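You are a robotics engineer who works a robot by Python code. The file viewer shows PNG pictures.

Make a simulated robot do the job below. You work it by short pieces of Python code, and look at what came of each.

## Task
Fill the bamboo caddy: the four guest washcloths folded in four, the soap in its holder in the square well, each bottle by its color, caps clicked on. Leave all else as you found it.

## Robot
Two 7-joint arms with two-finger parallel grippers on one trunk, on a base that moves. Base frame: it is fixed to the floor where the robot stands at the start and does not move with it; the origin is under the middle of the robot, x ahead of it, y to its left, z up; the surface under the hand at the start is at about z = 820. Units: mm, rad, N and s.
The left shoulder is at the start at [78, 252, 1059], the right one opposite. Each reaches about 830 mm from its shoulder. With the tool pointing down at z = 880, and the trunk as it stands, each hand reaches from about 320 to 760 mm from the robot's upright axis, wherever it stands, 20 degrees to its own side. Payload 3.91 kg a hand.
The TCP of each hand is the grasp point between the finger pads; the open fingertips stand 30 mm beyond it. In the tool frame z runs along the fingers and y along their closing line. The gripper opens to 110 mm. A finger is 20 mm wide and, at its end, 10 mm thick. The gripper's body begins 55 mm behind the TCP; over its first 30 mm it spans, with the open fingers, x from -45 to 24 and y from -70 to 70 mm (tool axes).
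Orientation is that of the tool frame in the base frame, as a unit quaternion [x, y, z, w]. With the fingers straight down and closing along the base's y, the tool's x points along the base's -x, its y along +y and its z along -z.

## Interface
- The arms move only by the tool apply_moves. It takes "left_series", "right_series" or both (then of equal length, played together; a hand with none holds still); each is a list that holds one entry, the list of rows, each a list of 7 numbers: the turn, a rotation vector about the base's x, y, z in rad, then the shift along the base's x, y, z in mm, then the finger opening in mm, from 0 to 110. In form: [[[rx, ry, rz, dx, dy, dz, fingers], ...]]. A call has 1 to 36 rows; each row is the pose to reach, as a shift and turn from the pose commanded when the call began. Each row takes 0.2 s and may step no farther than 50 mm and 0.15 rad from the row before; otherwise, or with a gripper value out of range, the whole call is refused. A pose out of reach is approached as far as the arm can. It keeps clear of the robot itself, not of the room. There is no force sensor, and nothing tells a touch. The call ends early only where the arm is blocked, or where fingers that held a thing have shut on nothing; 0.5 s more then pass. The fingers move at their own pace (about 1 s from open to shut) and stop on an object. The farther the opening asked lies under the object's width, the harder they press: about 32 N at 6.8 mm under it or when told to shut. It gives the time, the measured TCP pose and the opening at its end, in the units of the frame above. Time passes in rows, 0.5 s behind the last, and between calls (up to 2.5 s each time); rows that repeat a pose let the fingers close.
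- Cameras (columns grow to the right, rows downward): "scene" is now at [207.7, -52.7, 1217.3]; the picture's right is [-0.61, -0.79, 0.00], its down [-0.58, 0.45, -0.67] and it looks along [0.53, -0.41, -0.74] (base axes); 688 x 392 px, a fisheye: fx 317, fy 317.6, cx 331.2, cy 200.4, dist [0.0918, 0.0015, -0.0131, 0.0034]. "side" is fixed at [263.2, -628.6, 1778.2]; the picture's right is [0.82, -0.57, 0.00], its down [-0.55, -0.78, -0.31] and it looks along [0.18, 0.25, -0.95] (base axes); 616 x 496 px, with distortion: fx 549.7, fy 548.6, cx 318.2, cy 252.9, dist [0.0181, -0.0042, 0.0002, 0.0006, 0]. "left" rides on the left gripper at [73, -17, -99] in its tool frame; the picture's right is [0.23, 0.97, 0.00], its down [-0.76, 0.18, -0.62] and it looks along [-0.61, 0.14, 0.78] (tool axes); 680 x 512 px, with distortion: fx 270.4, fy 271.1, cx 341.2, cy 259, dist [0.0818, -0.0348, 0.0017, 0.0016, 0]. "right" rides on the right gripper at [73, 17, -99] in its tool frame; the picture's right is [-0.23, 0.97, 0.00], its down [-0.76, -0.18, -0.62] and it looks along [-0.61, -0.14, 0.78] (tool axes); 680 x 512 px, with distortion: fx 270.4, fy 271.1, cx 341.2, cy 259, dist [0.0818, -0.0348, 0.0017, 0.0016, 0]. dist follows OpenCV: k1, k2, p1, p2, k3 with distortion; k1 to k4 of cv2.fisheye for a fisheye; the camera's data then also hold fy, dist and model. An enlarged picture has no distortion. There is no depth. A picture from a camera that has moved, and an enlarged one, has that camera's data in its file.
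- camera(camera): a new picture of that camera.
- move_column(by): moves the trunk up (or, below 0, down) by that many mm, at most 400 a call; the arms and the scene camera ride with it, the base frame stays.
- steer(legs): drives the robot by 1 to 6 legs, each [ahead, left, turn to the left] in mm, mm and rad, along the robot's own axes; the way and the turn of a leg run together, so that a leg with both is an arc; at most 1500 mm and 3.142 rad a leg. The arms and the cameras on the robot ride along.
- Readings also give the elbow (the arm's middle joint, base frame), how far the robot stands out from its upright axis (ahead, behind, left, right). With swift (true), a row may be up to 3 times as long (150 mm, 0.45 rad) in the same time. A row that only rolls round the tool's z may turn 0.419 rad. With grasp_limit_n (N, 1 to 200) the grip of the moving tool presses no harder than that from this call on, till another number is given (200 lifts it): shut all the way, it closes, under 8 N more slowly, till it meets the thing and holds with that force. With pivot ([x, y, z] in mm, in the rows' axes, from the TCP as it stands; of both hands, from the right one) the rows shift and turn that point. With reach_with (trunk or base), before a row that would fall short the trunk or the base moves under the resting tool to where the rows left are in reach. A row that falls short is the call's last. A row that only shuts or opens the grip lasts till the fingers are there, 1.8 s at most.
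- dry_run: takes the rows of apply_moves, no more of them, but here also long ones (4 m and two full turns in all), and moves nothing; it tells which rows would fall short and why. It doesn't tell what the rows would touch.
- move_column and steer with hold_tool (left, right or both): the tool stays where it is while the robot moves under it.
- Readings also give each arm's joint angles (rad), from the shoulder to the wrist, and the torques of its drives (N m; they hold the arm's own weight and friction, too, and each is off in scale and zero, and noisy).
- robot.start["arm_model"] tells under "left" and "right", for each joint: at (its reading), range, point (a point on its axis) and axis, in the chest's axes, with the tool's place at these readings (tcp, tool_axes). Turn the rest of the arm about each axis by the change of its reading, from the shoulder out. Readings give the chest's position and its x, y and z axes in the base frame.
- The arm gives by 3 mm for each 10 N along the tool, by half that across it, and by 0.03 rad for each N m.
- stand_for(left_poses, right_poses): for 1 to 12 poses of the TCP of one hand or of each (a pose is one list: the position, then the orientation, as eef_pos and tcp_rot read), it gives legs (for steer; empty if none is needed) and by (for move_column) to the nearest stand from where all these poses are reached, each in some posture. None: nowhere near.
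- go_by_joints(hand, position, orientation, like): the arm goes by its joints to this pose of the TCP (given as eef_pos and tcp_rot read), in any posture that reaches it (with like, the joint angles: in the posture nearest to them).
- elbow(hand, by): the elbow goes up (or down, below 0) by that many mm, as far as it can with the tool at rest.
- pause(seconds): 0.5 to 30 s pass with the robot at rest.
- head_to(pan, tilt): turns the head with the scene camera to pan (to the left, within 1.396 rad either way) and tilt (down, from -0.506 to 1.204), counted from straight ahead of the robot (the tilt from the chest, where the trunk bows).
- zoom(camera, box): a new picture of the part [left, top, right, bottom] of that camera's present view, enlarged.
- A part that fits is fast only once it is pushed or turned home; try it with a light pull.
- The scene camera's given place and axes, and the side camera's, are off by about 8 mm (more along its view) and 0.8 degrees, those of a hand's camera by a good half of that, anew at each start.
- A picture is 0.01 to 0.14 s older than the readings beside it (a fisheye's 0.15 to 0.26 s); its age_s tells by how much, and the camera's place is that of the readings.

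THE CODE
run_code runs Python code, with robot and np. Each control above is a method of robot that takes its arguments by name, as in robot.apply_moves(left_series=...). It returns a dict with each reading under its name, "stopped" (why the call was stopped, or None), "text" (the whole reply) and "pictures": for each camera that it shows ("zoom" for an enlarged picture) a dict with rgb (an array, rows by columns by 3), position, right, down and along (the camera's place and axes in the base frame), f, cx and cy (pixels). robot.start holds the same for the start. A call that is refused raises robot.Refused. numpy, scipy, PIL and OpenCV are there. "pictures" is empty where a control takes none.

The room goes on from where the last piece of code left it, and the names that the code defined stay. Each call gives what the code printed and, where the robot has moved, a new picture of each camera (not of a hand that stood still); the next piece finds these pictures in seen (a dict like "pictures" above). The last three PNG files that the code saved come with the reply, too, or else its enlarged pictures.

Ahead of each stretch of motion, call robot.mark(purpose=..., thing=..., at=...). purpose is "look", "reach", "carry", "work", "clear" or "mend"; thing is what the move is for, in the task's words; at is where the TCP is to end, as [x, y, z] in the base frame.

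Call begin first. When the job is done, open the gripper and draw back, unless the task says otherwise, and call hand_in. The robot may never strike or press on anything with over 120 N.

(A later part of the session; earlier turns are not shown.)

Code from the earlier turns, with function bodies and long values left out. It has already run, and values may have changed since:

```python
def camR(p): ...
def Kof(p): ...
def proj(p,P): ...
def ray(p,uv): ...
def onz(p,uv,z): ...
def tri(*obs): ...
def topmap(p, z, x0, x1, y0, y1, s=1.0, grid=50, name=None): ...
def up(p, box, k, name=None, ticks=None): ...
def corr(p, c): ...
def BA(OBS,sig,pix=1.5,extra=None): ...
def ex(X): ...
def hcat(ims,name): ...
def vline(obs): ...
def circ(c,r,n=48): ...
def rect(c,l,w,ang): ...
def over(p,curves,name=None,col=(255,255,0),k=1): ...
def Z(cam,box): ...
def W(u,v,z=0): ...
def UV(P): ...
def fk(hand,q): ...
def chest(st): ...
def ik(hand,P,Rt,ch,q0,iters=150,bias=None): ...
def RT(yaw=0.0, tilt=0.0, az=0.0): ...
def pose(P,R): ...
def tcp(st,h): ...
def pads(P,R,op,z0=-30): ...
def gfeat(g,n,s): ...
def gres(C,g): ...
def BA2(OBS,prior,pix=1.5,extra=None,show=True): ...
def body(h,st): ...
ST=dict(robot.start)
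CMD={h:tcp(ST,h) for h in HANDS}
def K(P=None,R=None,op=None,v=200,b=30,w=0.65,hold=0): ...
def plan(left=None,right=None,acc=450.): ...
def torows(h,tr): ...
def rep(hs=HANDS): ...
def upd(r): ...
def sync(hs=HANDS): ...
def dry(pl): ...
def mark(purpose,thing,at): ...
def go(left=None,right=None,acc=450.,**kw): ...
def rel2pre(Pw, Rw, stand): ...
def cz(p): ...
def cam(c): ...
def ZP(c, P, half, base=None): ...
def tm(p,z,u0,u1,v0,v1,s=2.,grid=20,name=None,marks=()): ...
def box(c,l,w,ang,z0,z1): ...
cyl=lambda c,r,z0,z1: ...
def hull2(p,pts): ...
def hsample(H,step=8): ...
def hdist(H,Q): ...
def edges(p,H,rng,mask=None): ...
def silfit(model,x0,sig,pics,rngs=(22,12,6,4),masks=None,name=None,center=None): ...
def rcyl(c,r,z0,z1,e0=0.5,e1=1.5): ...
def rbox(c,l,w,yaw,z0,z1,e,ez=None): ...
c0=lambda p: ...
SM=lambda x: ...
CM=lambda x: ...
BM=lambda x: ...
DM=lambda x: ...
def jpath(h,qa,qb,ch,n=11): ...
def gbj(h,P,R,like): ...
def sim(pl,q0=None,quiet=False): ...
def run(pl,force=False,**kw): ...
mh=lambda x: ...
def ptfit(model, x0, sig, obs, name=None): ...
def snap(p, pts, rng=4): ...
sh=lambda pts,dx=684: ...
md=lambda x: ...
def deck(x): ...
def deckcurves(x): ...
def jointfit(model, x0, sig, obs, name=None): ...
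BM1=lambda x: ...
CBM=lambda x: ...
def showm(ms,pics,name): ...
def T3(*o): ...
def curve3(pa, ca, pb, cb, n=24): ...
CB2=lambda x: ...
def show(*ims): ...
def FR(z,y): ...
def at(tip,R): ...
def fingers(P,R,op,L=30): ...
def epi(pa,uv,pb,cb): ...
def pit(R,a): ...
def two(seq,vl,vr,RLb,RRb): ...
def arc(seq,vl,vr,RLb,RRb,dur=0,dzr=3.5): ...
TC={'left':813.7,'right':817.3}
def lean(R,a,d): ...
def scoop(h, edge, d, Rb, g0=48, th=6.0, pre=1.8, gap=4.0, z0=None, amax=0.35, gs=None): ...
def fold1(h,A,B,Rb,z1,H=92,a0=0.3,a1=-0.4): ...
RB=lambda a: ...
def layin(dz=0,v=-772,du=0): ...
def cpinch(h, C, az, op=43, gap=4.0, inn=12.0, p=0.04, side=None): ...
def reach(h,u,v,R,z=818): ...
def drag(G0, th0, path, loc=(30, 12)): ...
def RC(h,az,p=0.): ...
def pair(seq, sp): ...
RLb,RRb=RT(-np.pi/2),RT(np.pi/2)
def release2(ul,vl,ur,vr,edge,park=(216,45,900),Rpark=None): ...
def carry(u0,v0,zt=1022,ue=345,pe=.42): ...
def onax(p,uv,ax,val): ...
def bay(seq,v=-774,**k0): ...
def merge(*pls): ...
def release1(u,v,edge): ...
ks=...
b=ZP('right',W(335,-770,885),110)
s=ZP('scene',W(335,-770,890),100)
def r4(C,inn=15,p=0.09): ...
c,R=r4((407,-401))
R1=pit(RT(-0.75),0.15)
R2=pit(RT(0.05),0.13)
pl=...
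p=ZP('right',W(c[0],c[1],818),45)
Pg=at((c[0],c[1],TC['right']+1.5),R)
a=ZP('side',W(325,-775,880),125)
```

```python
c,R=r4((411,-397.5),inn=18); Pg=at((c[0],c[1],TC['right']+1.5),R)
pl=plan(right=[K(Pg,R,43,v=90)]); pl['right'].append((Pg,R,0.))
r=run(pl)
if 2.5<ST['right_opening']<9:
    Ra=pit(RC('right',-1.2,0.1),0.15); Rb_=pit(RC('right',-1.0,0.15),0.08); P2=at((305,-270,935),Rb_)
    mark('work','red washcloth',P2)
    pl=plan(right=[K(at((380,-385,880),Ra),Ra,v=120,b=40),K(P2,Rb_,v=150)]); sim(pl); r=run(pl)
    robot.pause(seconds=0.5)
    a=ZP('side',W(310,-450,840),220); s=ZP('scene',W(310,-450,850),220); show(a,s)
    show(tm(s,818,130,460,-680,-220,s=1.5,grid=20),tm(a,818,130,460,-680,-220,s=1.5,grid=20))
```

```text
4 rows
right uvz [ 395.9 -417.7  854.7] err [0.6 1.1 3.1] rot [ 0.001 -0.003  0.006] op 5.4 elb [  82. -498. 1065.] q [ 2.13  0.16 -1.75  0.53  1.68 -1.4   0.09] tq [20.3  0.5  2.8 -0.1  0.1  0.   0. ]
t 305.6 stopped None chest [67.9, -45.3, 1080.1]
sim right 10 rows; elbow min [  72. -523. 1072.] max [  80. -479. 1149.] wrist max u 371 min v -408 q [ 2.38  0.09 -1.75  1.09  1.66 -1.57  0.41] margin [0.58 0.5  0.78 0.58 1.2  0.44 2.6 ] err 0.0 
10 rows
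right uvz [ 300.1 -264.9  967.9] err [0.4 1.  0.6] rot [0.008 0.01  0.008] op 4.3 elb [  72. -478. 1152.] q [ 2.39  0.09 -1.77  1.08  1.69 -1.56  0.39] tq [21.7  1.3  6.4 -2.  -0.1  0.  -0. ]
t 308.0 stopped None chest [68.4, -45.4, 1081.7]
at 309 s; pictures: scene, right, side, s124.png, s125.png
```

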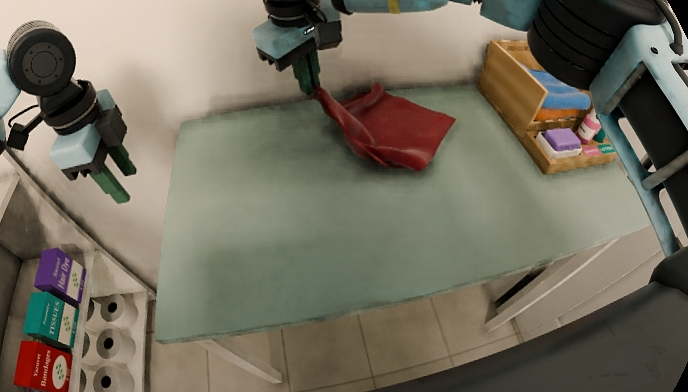

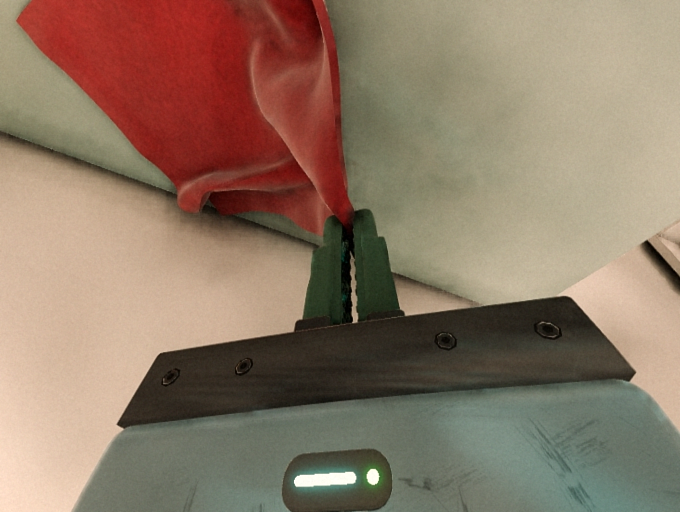

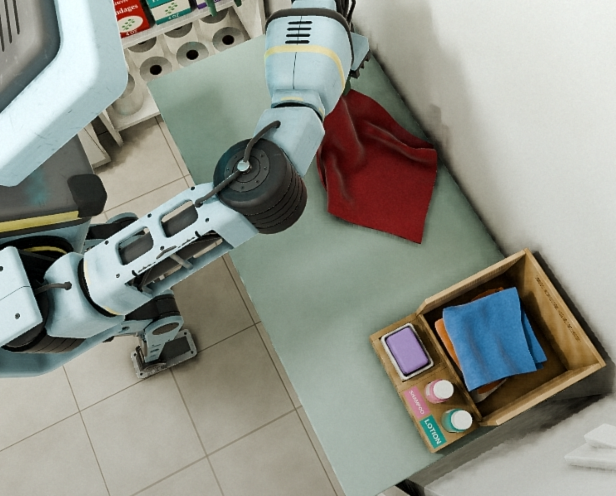

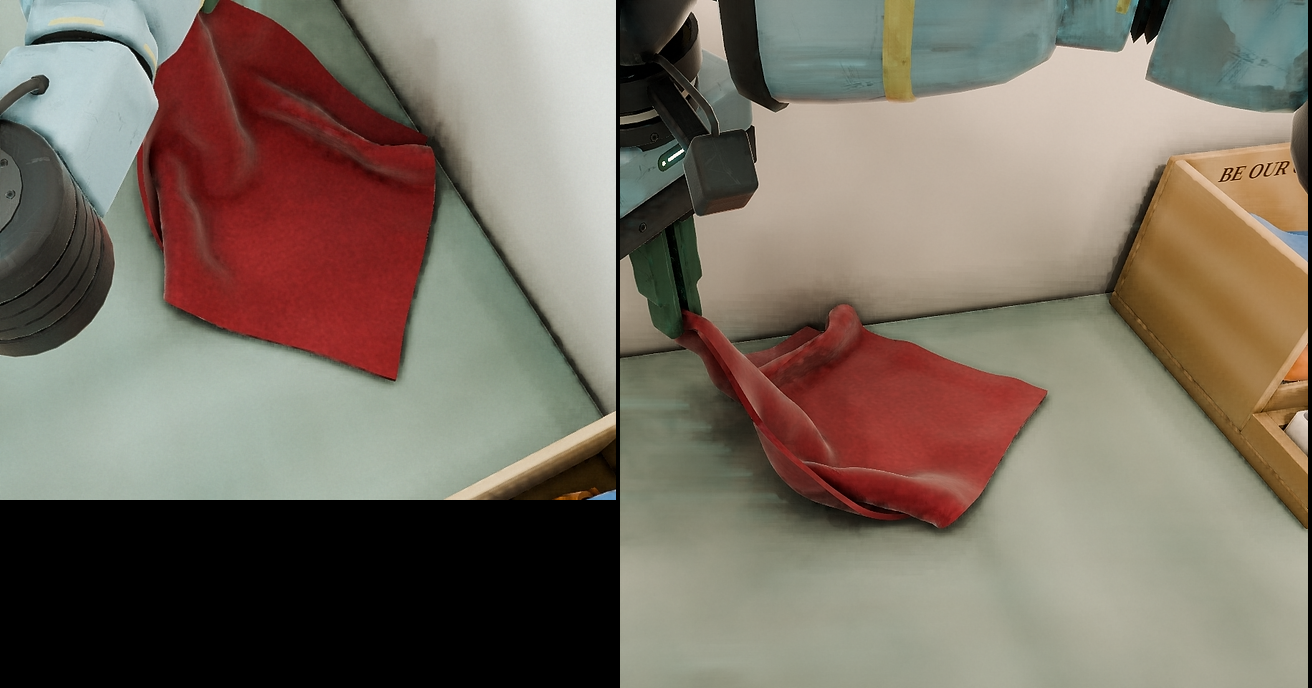

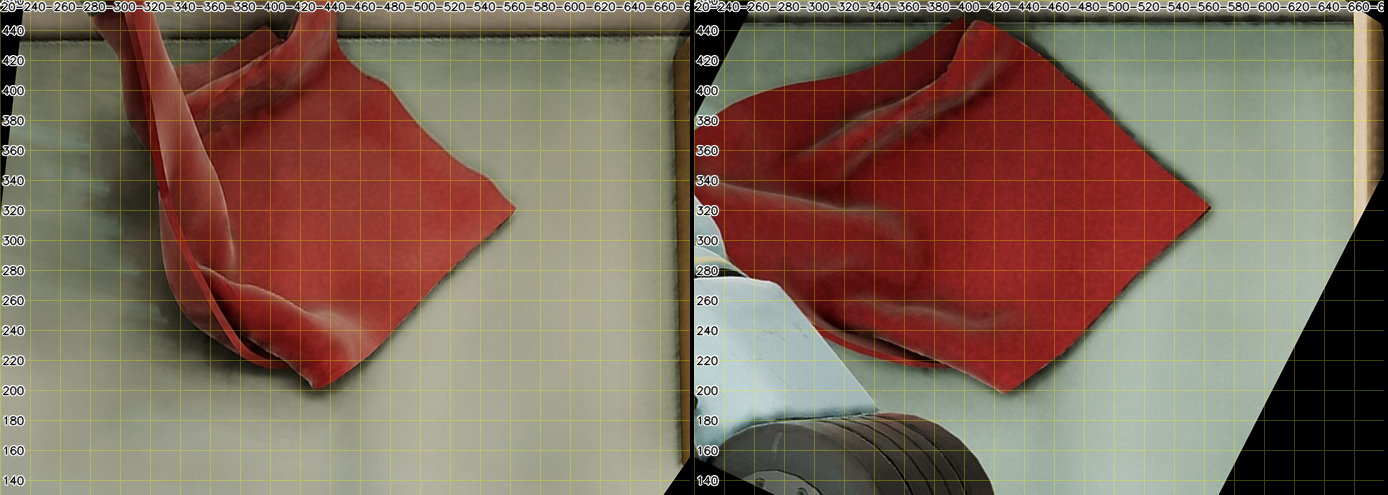

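```python
Ra,Rb_=RC('right',-0.65,0.22),RC('right',-0.25,0.1); Pe=at((88,-195,826),Rb_)
mark('work','red washcloth',Pe)
pl=plan(right=[K(at((195,-215,885),Ra),Ra,v=150,b=50),K(Pe,Rb_,v=130)]); sim(pl); r=run(pl)
robot.pause(seconds=0.5)
a=ZP('side',W(240,-330,820),230); s=ZP('scene',W(240,-330,820),230); show(a,s)
show(tm(s,818,0,460,-560,-110,s=1.5,grid=20),tm(a,818,0,460,-560,-110,s=1.5,grid=20))
```

```text
sim right 11 rows; elbow min [  72. -491. 1118.] max [  78. -482. 1153.] wrist max u 260 min v -237 q [ 2.28  0.13 -1.8   1.87  1.57 -1.37  0.41] margin [0.58 0.5  0.77 0.65 1.18 0.46 2.52] err 0.001 
11 rows
right uvz [  85.4 -193.8  858.6] err [ 0.6  0.4 -0.2] rot [0.001 0.008 0.003] op 4.6 elb [  77. -488. 1122.] q [ 2.3   0.12 -1.81  1.86  1.6  -1.35  0.4 ] tq [16.1  1.2  7.7 -0.8  0.1 -0.1 -0.1]
t 311.5 stopped None chest [68.4, -45.2, 1080.7]
at 312 s; pictures: scene, right, side, s126.png, s127.png
```

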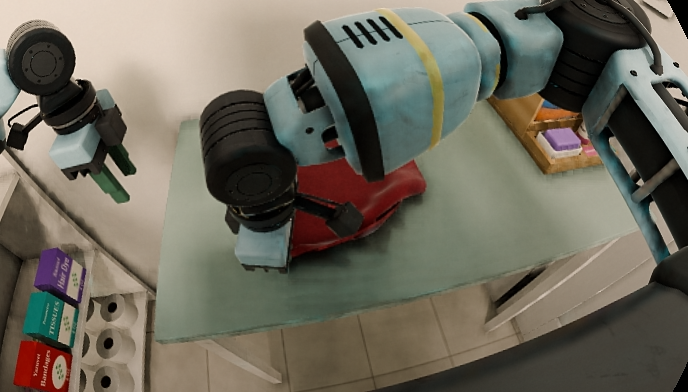

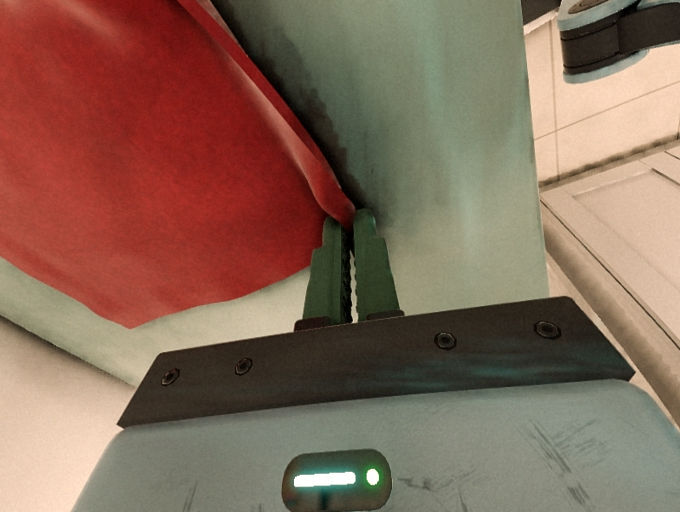

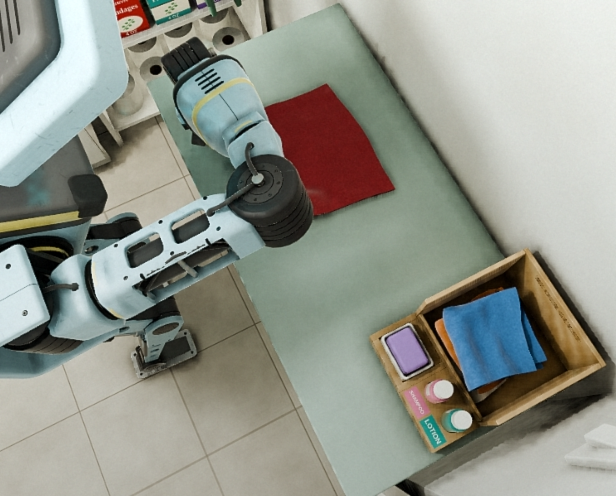

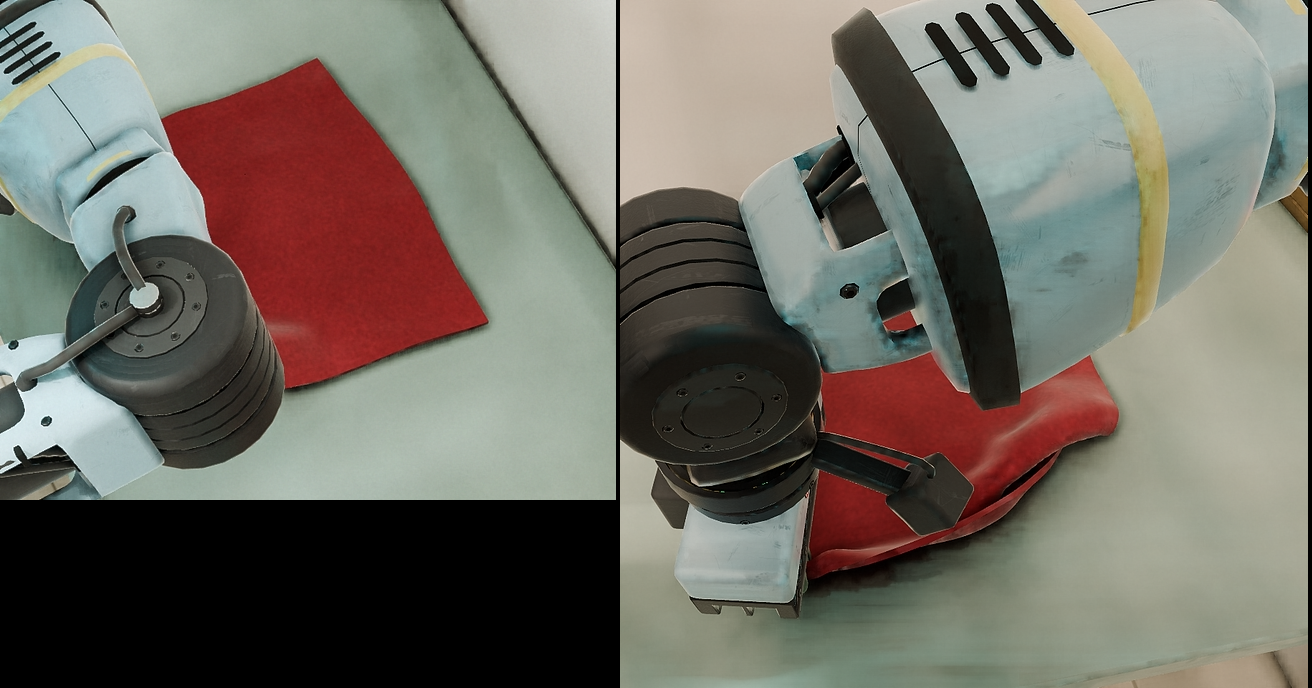

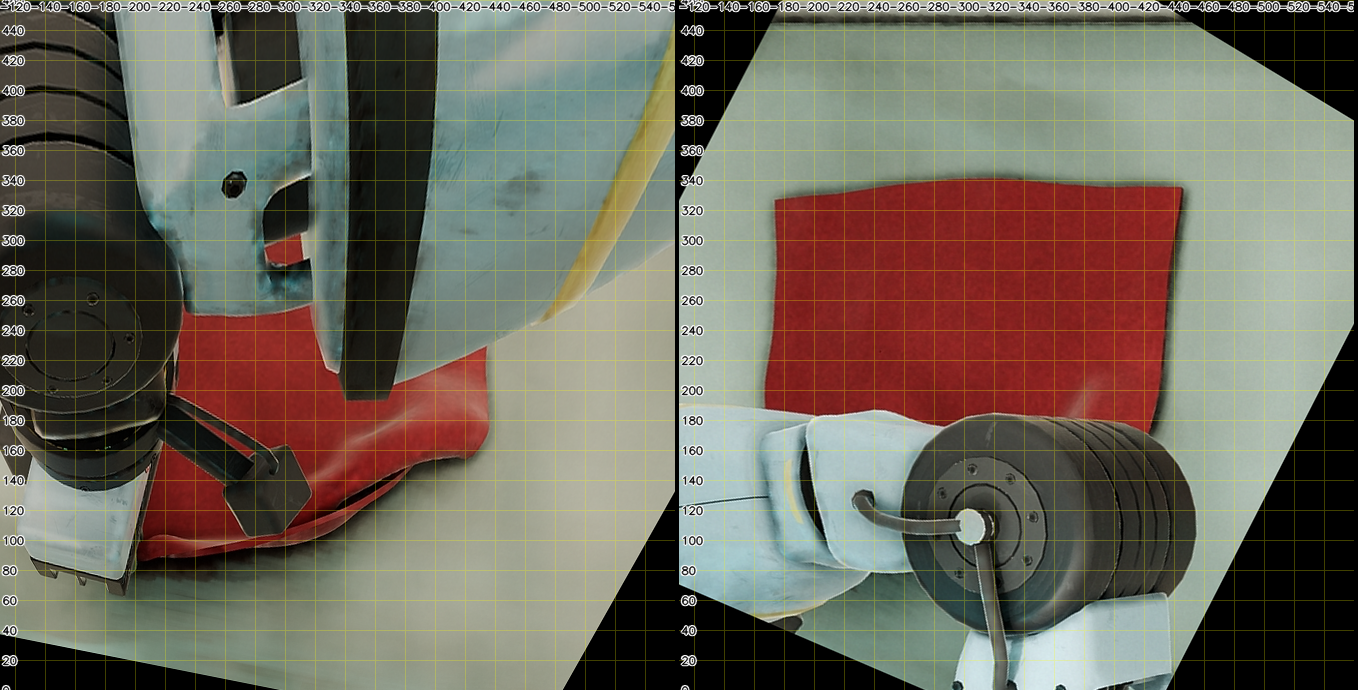

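```python
cR,RR=cpinch('right',(335,-441),np.pi-0.06,side=-1); cL,RL=cpinch('left',(327,-174),np.pi+0.04,side=1); print(cR,cL)
R0=CMD['right'][1]; Rm=RC('right',-0.22,0.05)
mark('reach','red washcloth',at((cR[0],cR[1],TC['right']+1),RR))
pl=plan(right=[K(at((88,-195,830),R0),R0,32,v=30,b=4),K(at((100,-208,885),Rm),Rm,43,v=150,b=40),K(at((295,-410,888),RR),RR,b=40),K(at((cR[0],cR[1],848),RR),RR)],
        left=[K(b=4),K(at((208,10,893),RT(-np.pi/2)),RT(-np.pi/2),43,b=40),K(at((300,-168,886),RL),RL,b=40),K(at((cL[0],cL[1],846),RL),RL)])
sim(pl); r=run(pl)
pr=ZP('right',W(cR[0],cR[1],818),45); pL=ZP('left',W(cL[0],cL[1],815),45)
show(over(pL,fingers(at((cL[0],cL[1],TC['left']+1),RL),RL,43,L=8)),over(pr,fingers(at((cR[0],cR[1],TC['right']+1),RR),RR,43,L=8)))
show(tm(pL,TC['left']+2,265,365,-235,-135,s=5,grid=10),tm(pr,TC['right']+2,270,370,-480,-380,s=5,grid=10))
```

```text
[ 318.251 -427.972] [ 309.994 -186.69 ]
sim left 13 rows; elbow min [ -10.    9. 1088.] max [  81.  250. 1125.] wrist max u 318 min v -186 q [ 2.19  0.03 -1.74  0.83  1.77 -1.52 -0.75] margin [0.6  0.44 0.81 0.76 1.08 0.45 2.25] err 0.001 
sim right 13 rows; elbow min [  54. -599. 1094.] max [  77. -490. 1145.] wrist max u 326 min v -428 q [ 2.22  0.42 -1.76  1.07  1.75 -1.51 -0.88] margin [0.6  0.53 0.76 0.65 1.09 0.46 2.12] err 0.001 
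13 rows
left uvz [ 311.4 -186.5  879.1] err [0.1 0.1 0.1] rot [-0.     0.001 -0.001] op 41.3 elb [  80.    9. 1086.] q [ 2.19  0.04 -1.73  0.83  1.75 -1.53 -0.75] tq [20.1 -0.4  5.7 -0.5 -0.1  0.1  0. ]
right uvz [ 319.3 -428.1  880.3] err [-0.3 -0.  -0.7] rot [-0.     0.008  0.01 ] op 44.0 elb [  63. -585. 1092.] q [ 2.21  0.42 -1.75  1.06  1.74 -1.52 -0.89] tq [22.  -0.6  6.6 -1.1 -0.  -0.1 -0. ]
t 315.2 stopped None chest [68.4, -45.1, 1080.6]
at 315 s; pictures: scene, right, left, side, s128.png, s129.png
```

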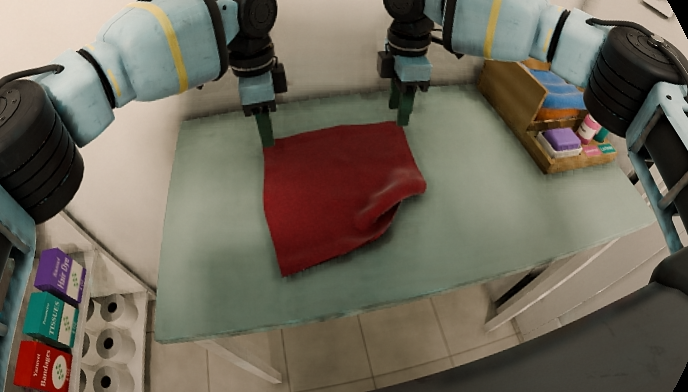

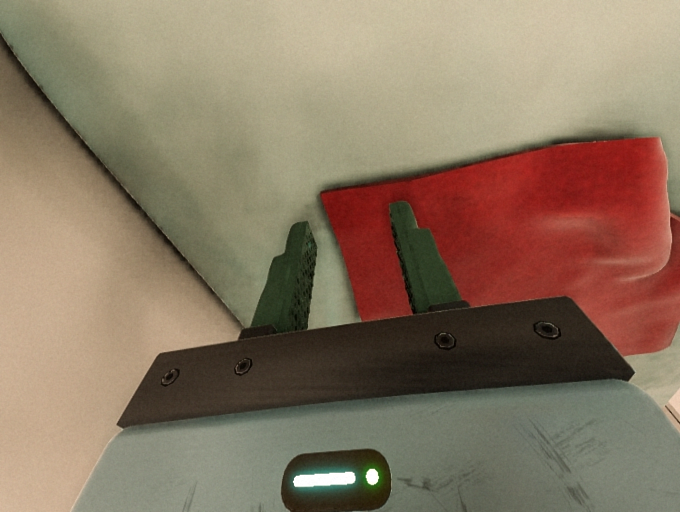

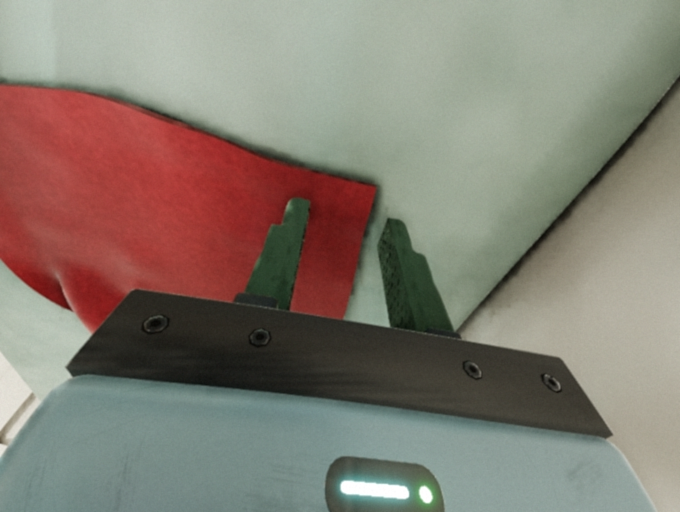

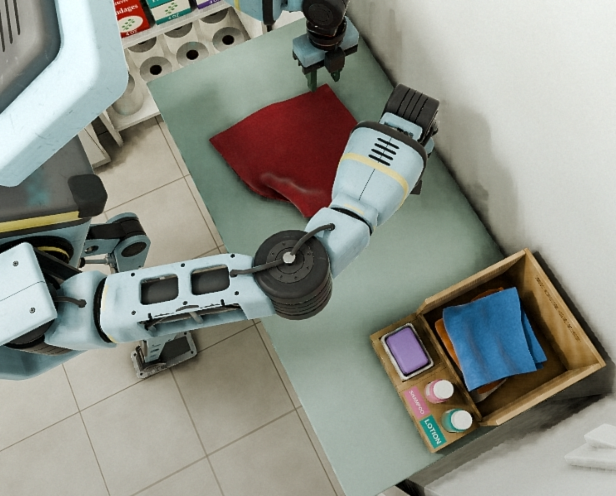

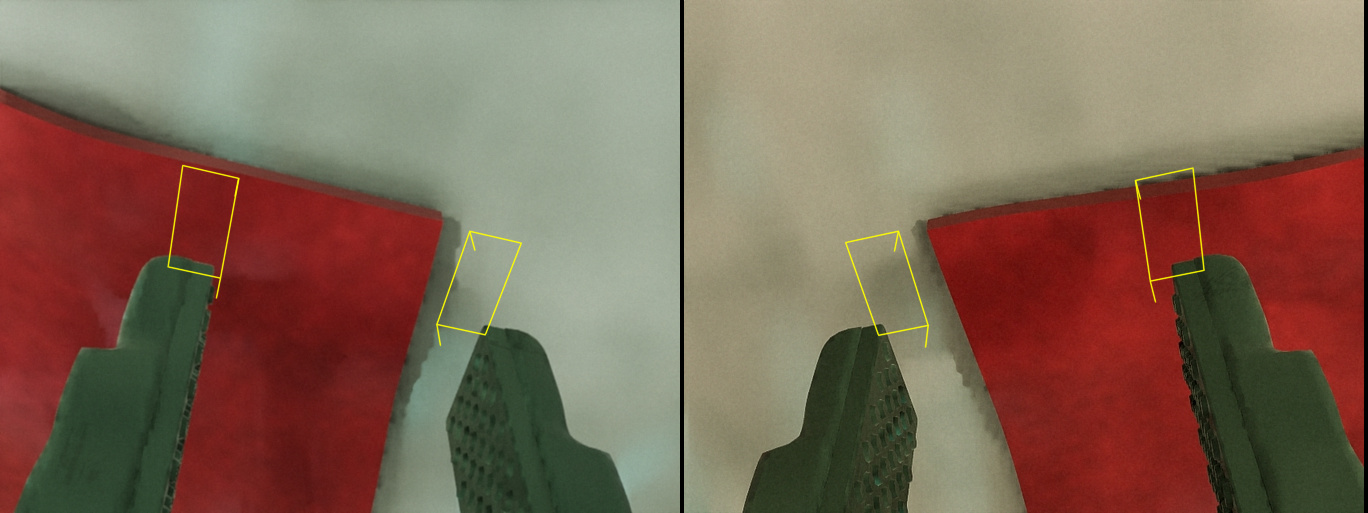

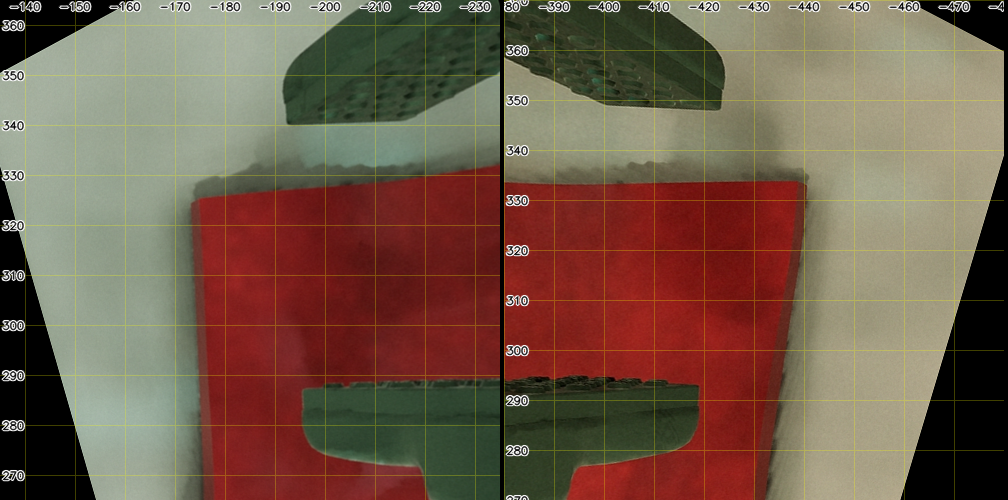

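```python
cR,RR=cpinch('right',(334.5,-438.5),np.pi-0.06,side=-1); cL,RL=cpinch('left',(326,-174.5),np.pi+0.05,side=1)
PL=at((cL[0],cL[1],TC['left']+1),RL); PR=at((cR[0],cR[1],TC['right']+1),RR)
pl=plan(left=[K(PL,RL,43,v=90)],right=[K(PR,RR,43,v=90)]); pl['left'].append((PL,RL,0.)); pl['right'].append((PR,RR,0.))
r=run(pl)
a=ZP('left',W(cL[0],cL[1],826),30); b=ZP('right',W(cR[0],cR[1],828),30); show(a,b)
if 2.5<ST['left_opening']<8 and 2.5<ST['right_opening']<8:
    ks=pair([(302,-304,890,0.02,-0.04,240,dict(v=140,b=40)),(282,-298,1000,0,0.1,242,dict(v=190,b=60)),(278,-295,1082,0,0.25,243,dict(v=170))],243)
    mark('work','red washcloth',ks['right'][-1]['P'])
    pl=plan(**ks); sim(pl); r=run(pl)
    s=ZP('scene',W(280,-295,940),230); show(s)
```

```text
4 rows
left uvz [ 310.1 -187.5  849.7] err [-0.3 -0.2  2. ] rot [-0.002  0.003 -0.002] op 4.6 elb [  81.    8. 1069.] q [ 2.14  0.03 -1.73  0.82  1.72 -1.49 -0.74] tq [18.4  0.   4.8 -0.4 -0.1  0.  -0. ]
right uvz [ 319.7 -424.6  853.9] err [0.7 1.  2.6] rot [0.004 0.007 0.008] op 4.3 elb [  65. -582. 1077.] q [ 2.16  0.41 -1.74  1.05  1.71 -1.48 -0.89] tq [19.1 -0.   5.  -0.6 -0.  -0.1 -0. ]
t 317.2 stopped None chest [68.0, -45.2, 1081.1]
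sim left 10 rows; elbow min [  45.   11. 1075.] max [  81.   65. 1217.] wrist max u 316 min v -186 q [ 2.58  0.2  -1.59  1.19  1.75 -1.67 -0.58] margin [0.38 0.44 0.84 0.81 1.09 0.34 2.27] err 0.0 
sim right 10 rows; elbow min [  15. -624. 1083.] max [  63. -587. 1207.] wrist max u 324 min v -425 q [ 2.6   0.55 -1.61  1.38  1.74 -1.69 -0.73] margin [0.37 0.82 0.82 1.05 1.1  0.32 2.11] err 0.0 
10 rows
left uvz [ 269.4 -173.4 1114.1] err [-0.4  0.1  0.1] rot [0.001 0.001 0.003] op 4.1 elb [  44.   66. 1217.] q [ 2.59  0.2  -1.6   1.19  1.76 -1.67 -0.58] tq [18.3  1.8  6.7 -1.7 -0.3  0.1 -0. ]
right uvz [ 269.9 -415.4 1117.2] err [ 0.1  1.1 -0.3] rot [-0.002  0.007  0.007] op 3.8 elb [  14. -622. 1210.] q [ 2.62  0.54 -1.63  1.37  1.77 -1.68 -0.74] tq [19.4 -0.5  6.9 -1.6 -0.4  0.2  0. ]
t 319.9 stopped None chest [68.7, -45.4, 1080.1]
at 321 s; pictures: scene, right, left, side, s130.png, s131.png
```

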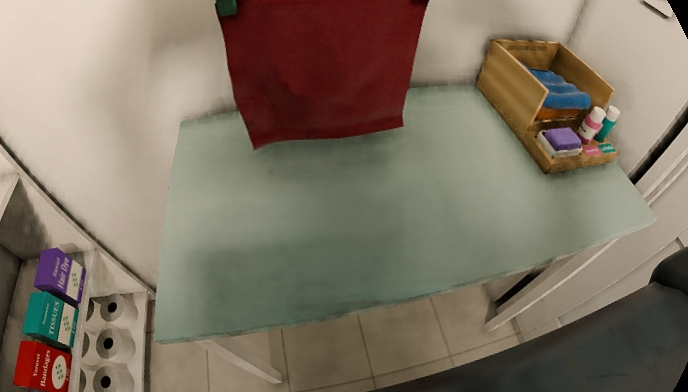

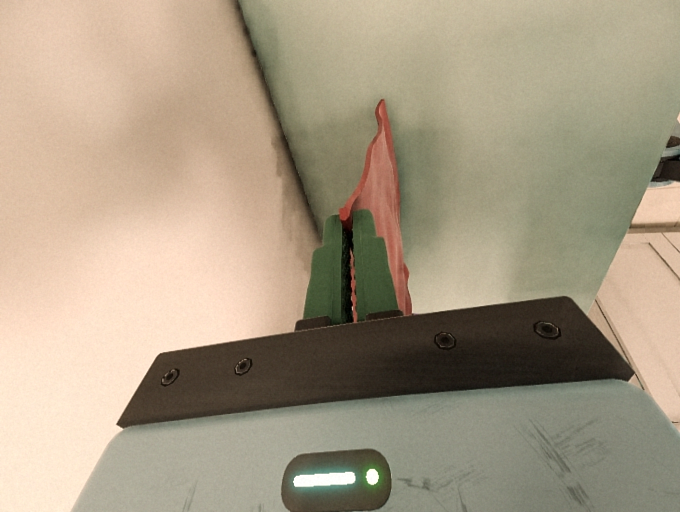

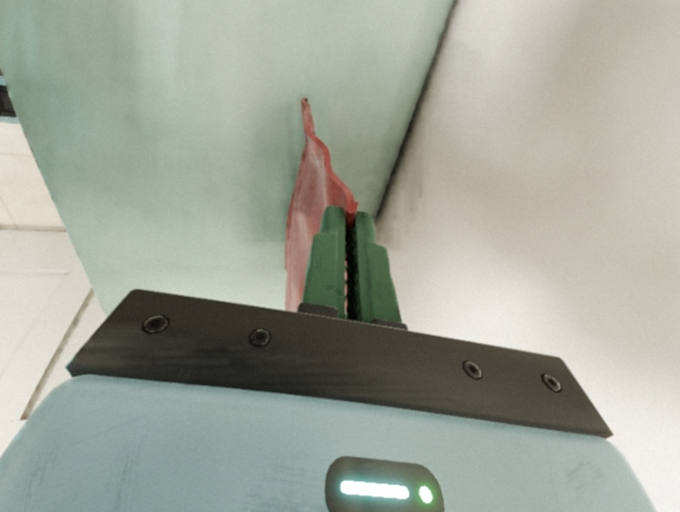

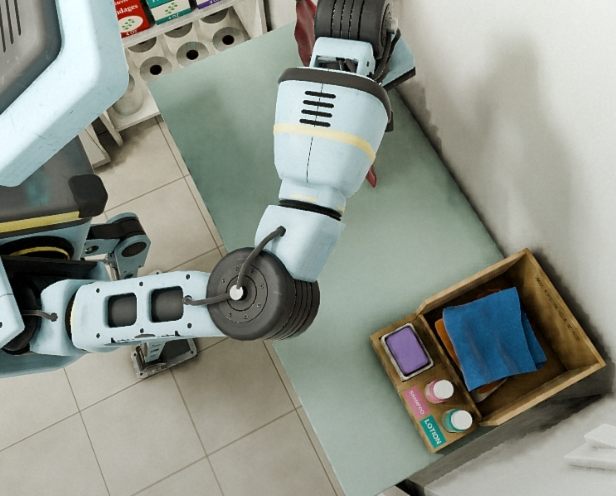

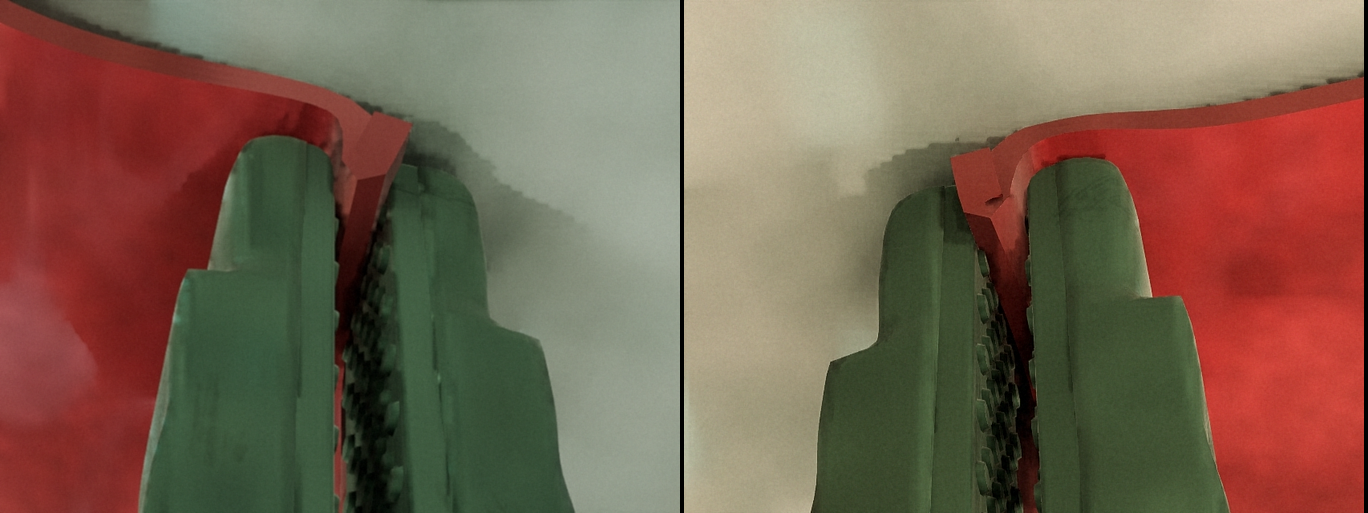

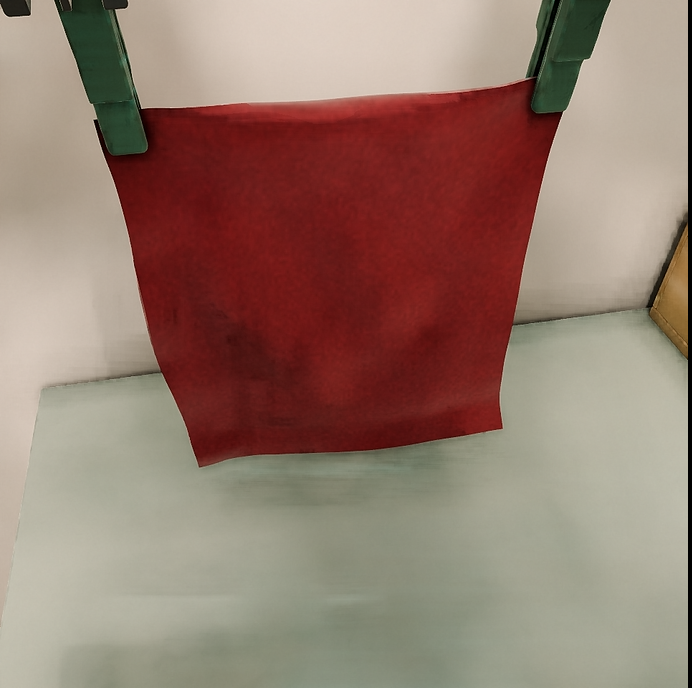

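```python
vm=-295
ks=pair([(268,vm,1052,0,0.24,None,dict(v=120,b=12)),(205,vm,1020,0,0.2,None,dict(v=150,b=40)),(130,vm,950,0,0.12,None,dict(v=170,b=50)),(73,vm,885,0,0.05,None,dict(v=150,b=25)),(55,vm,866,0,0.03,None,dict(v=100))],243)
mark('work','red washcloth',ks['right'][-1]['P'])
pl=plan(**ks); sim(pl); r=run(pl)
a=ZP('side',W(190,-295,820),200); b=ZP('scene',W(190,-295,820),200); 
show(tm(b,818,20,340,-470,-120,s=2,grid=20),tm(a,818,20,340,-470,-120,s=2,grid=20))
a=ZP('left',W(245,-175,815),60); b=ZP('right',W(245,-410,818),60)
show(tm(a,TC['left']+2,200,300,-210,-110,s=4,grid=10),tm(b,TC['right']+2,200,300,-470,-370,s=4,grid=10))
```

```text
sim left 12 rows; elbow min [  45.   71. 1136.] max [  58.  133. 1212.] wrist max u 219 min v -173 q [ 2.35  0.41 -1.73  2.14  1.68 -1.41  0.13] margin [0.39 0.62 0.84 0.38 1.09 0.36 2.45] err 0.001 
sim right 12 rows; elbow min [ -24. -715. 1126.] max [  13. -629. 1205.] wrist max u 219 min v -416 q [ 2.39  0.88 -1.78  2.34  1.66 -1.45 -0.14] margin [0.36 0.97 0.78 0.18 1.08 0.35 2.29] err 0.0 
12 rows
left uvz [  53.3 -174.   899.5] err [-0.7 -0.5  0.5] rot [ 0.    -0.003  0.002] op 4.1 elb [  57.  130. 1144.] q [ 2.38  0.4  -1.76  2.14  1.69 -1.38  0.14] tq [14.6  0.3  7.  -1.   0.1  0.1 -0.1]
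right uvz [  54.1 -416.   902.2] err [ 0.1  0.5 -0.3] rot [-0.003  0.005  0.005] op 4.1 elb [ -23. -714. 1125.] q [ 2.39  0.87 -1.78  2.33  1.66 -1.45 -0.14] tq [12.9 -1.8  6.6 -0.8  0.  -0.   0. ]
t 325.5 stopped None chest [68.3, -45.6, 1080.6]
at 325 s; pictures: scene, right, left, side, s132.png, s133.png
```

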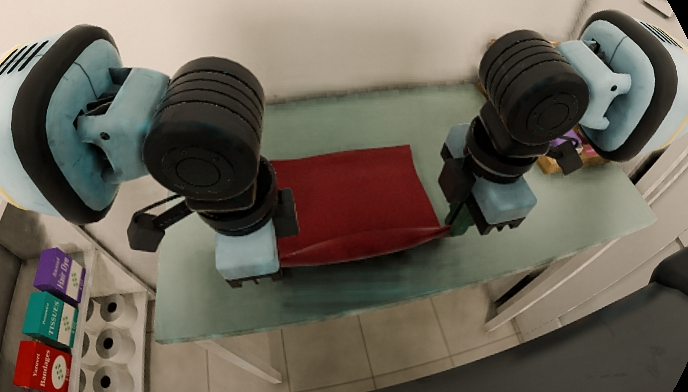

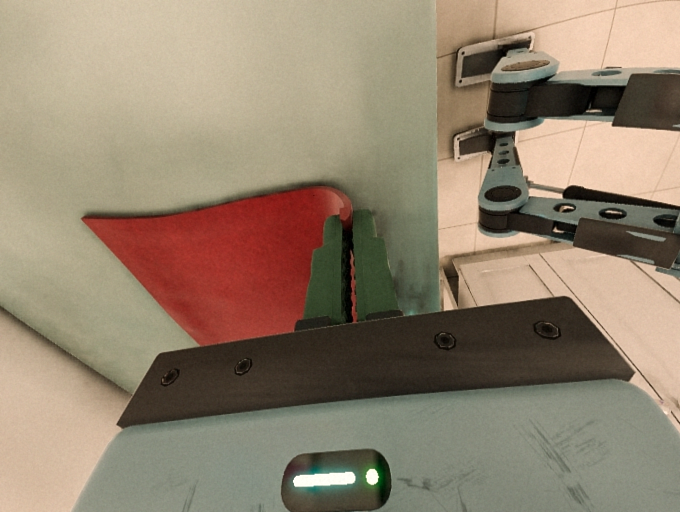

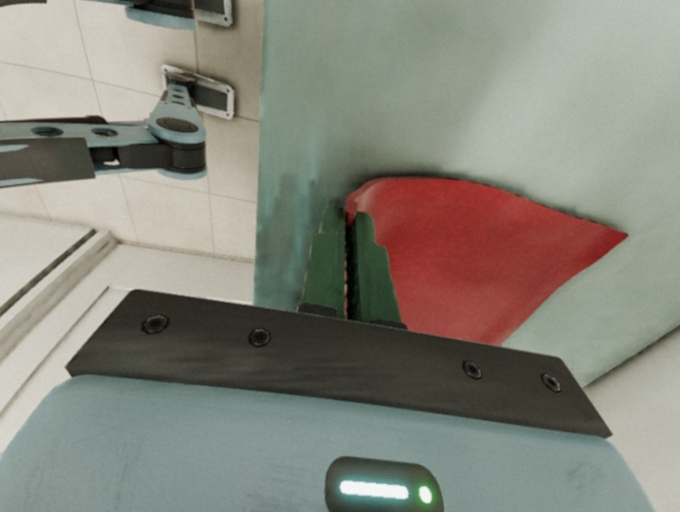

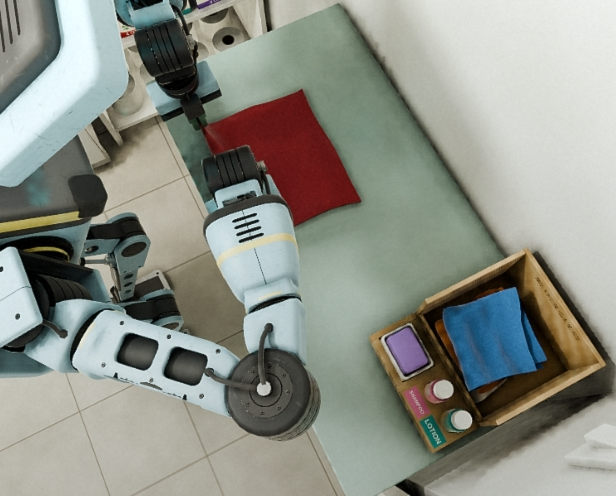

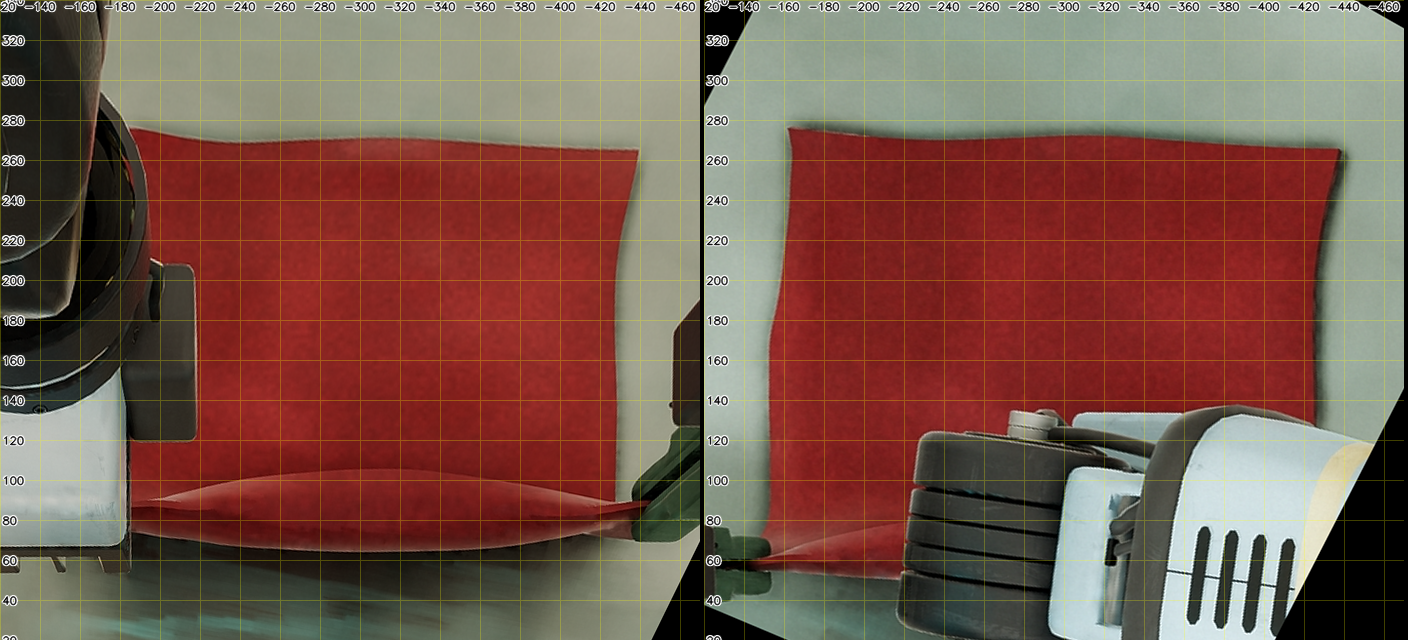

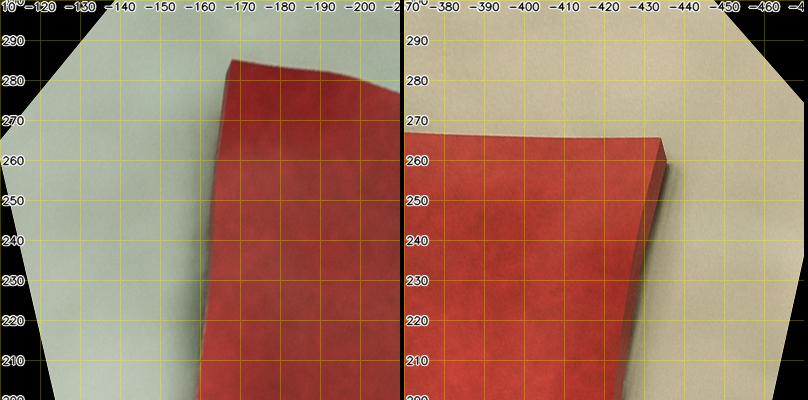

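```python
ks=arc([(68,884,.03,dict(v=110,b=20)),(104,904,0,dict(v=140,b=30)),(150,903,-.12,dict(v=140,b=30)),(203,866,-.3,dict(v=120,b=25)),(232,831,-.35,dict(v=60))],(-174,-178),(-417,-422),RLb,RRb,dur=-10)
mark('work','red washcloth',ks['right'][-1]['P'])
pl=plan(**ks); sim(pl); r=run(pl)
a=ZP('left',W(205,-170,820),85); b=ZP('right',W(195,-425,824),85); d=ZP('side',W(200,-295,820),180); s=ZP('scene',W(200,-295,820),180)
show(tm(a,TC['left']+7,120,290,-220,-120,s=4,grid=10),tm(b,TC['right']+7,110,280,-470,-370,s=4,grid=10))
show(tm(d,823,110,290,-460,-130,s=3.5,grid=10)); show(d,s)
```

```text
sim left 12 rows; elbow min [  54.   28. 1075.] max [  81.  130. 1153.] wrist max u 308 min v -178 q [ 2.16  0.09 -1.75  0.94  1.96 -1.68 -0.74] margin [0.56 0.49 0.81 0.41 0.9  0.33 2.26] err 0.0 
sim right 12 rows; elbow min [ -25. -714. 1088.] max [  55. -607. 1139.] wrist max u 298 min v -422 q [ 2.21  0.49 -1.8   1.25  1.94 -1.67 -0.83] margin [0.54 0.89 0.77 0.21 0.92 0.33 2.17] err 0.001 
12 rows
left uvz [ 243.  -177.7  862.3] err [-0.3  0.3  0.3] rot [-0.001 -0.002  0.002] op 4.1 elb [  82.   29. 1072.] q [ 2.14  0.1  -1.72  0.94  1.94 -1.69 -0.73] tq [20.4  0.7  6.  -0.2  0.1 -0.3  0. ]
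right uvz [ 233.9 -421.3  864.6] err [ 0.6  0.7 -0.9] rot [0.004 0.004 0.002] op 4.1 elb [  56. -605. 1087.] q [ 2.2   0.48 -1.79  1.24  1.94 -1.68 -0.84] tq [21.   0.1  6.9 -1.   0.2 -0.6 -0. ]
t 328.6 stopped None chest [68.4, -45.4, 1080.3]
at 334 s; pictures: scene, right, left, side, s134.png, s135.png, s136.png
```

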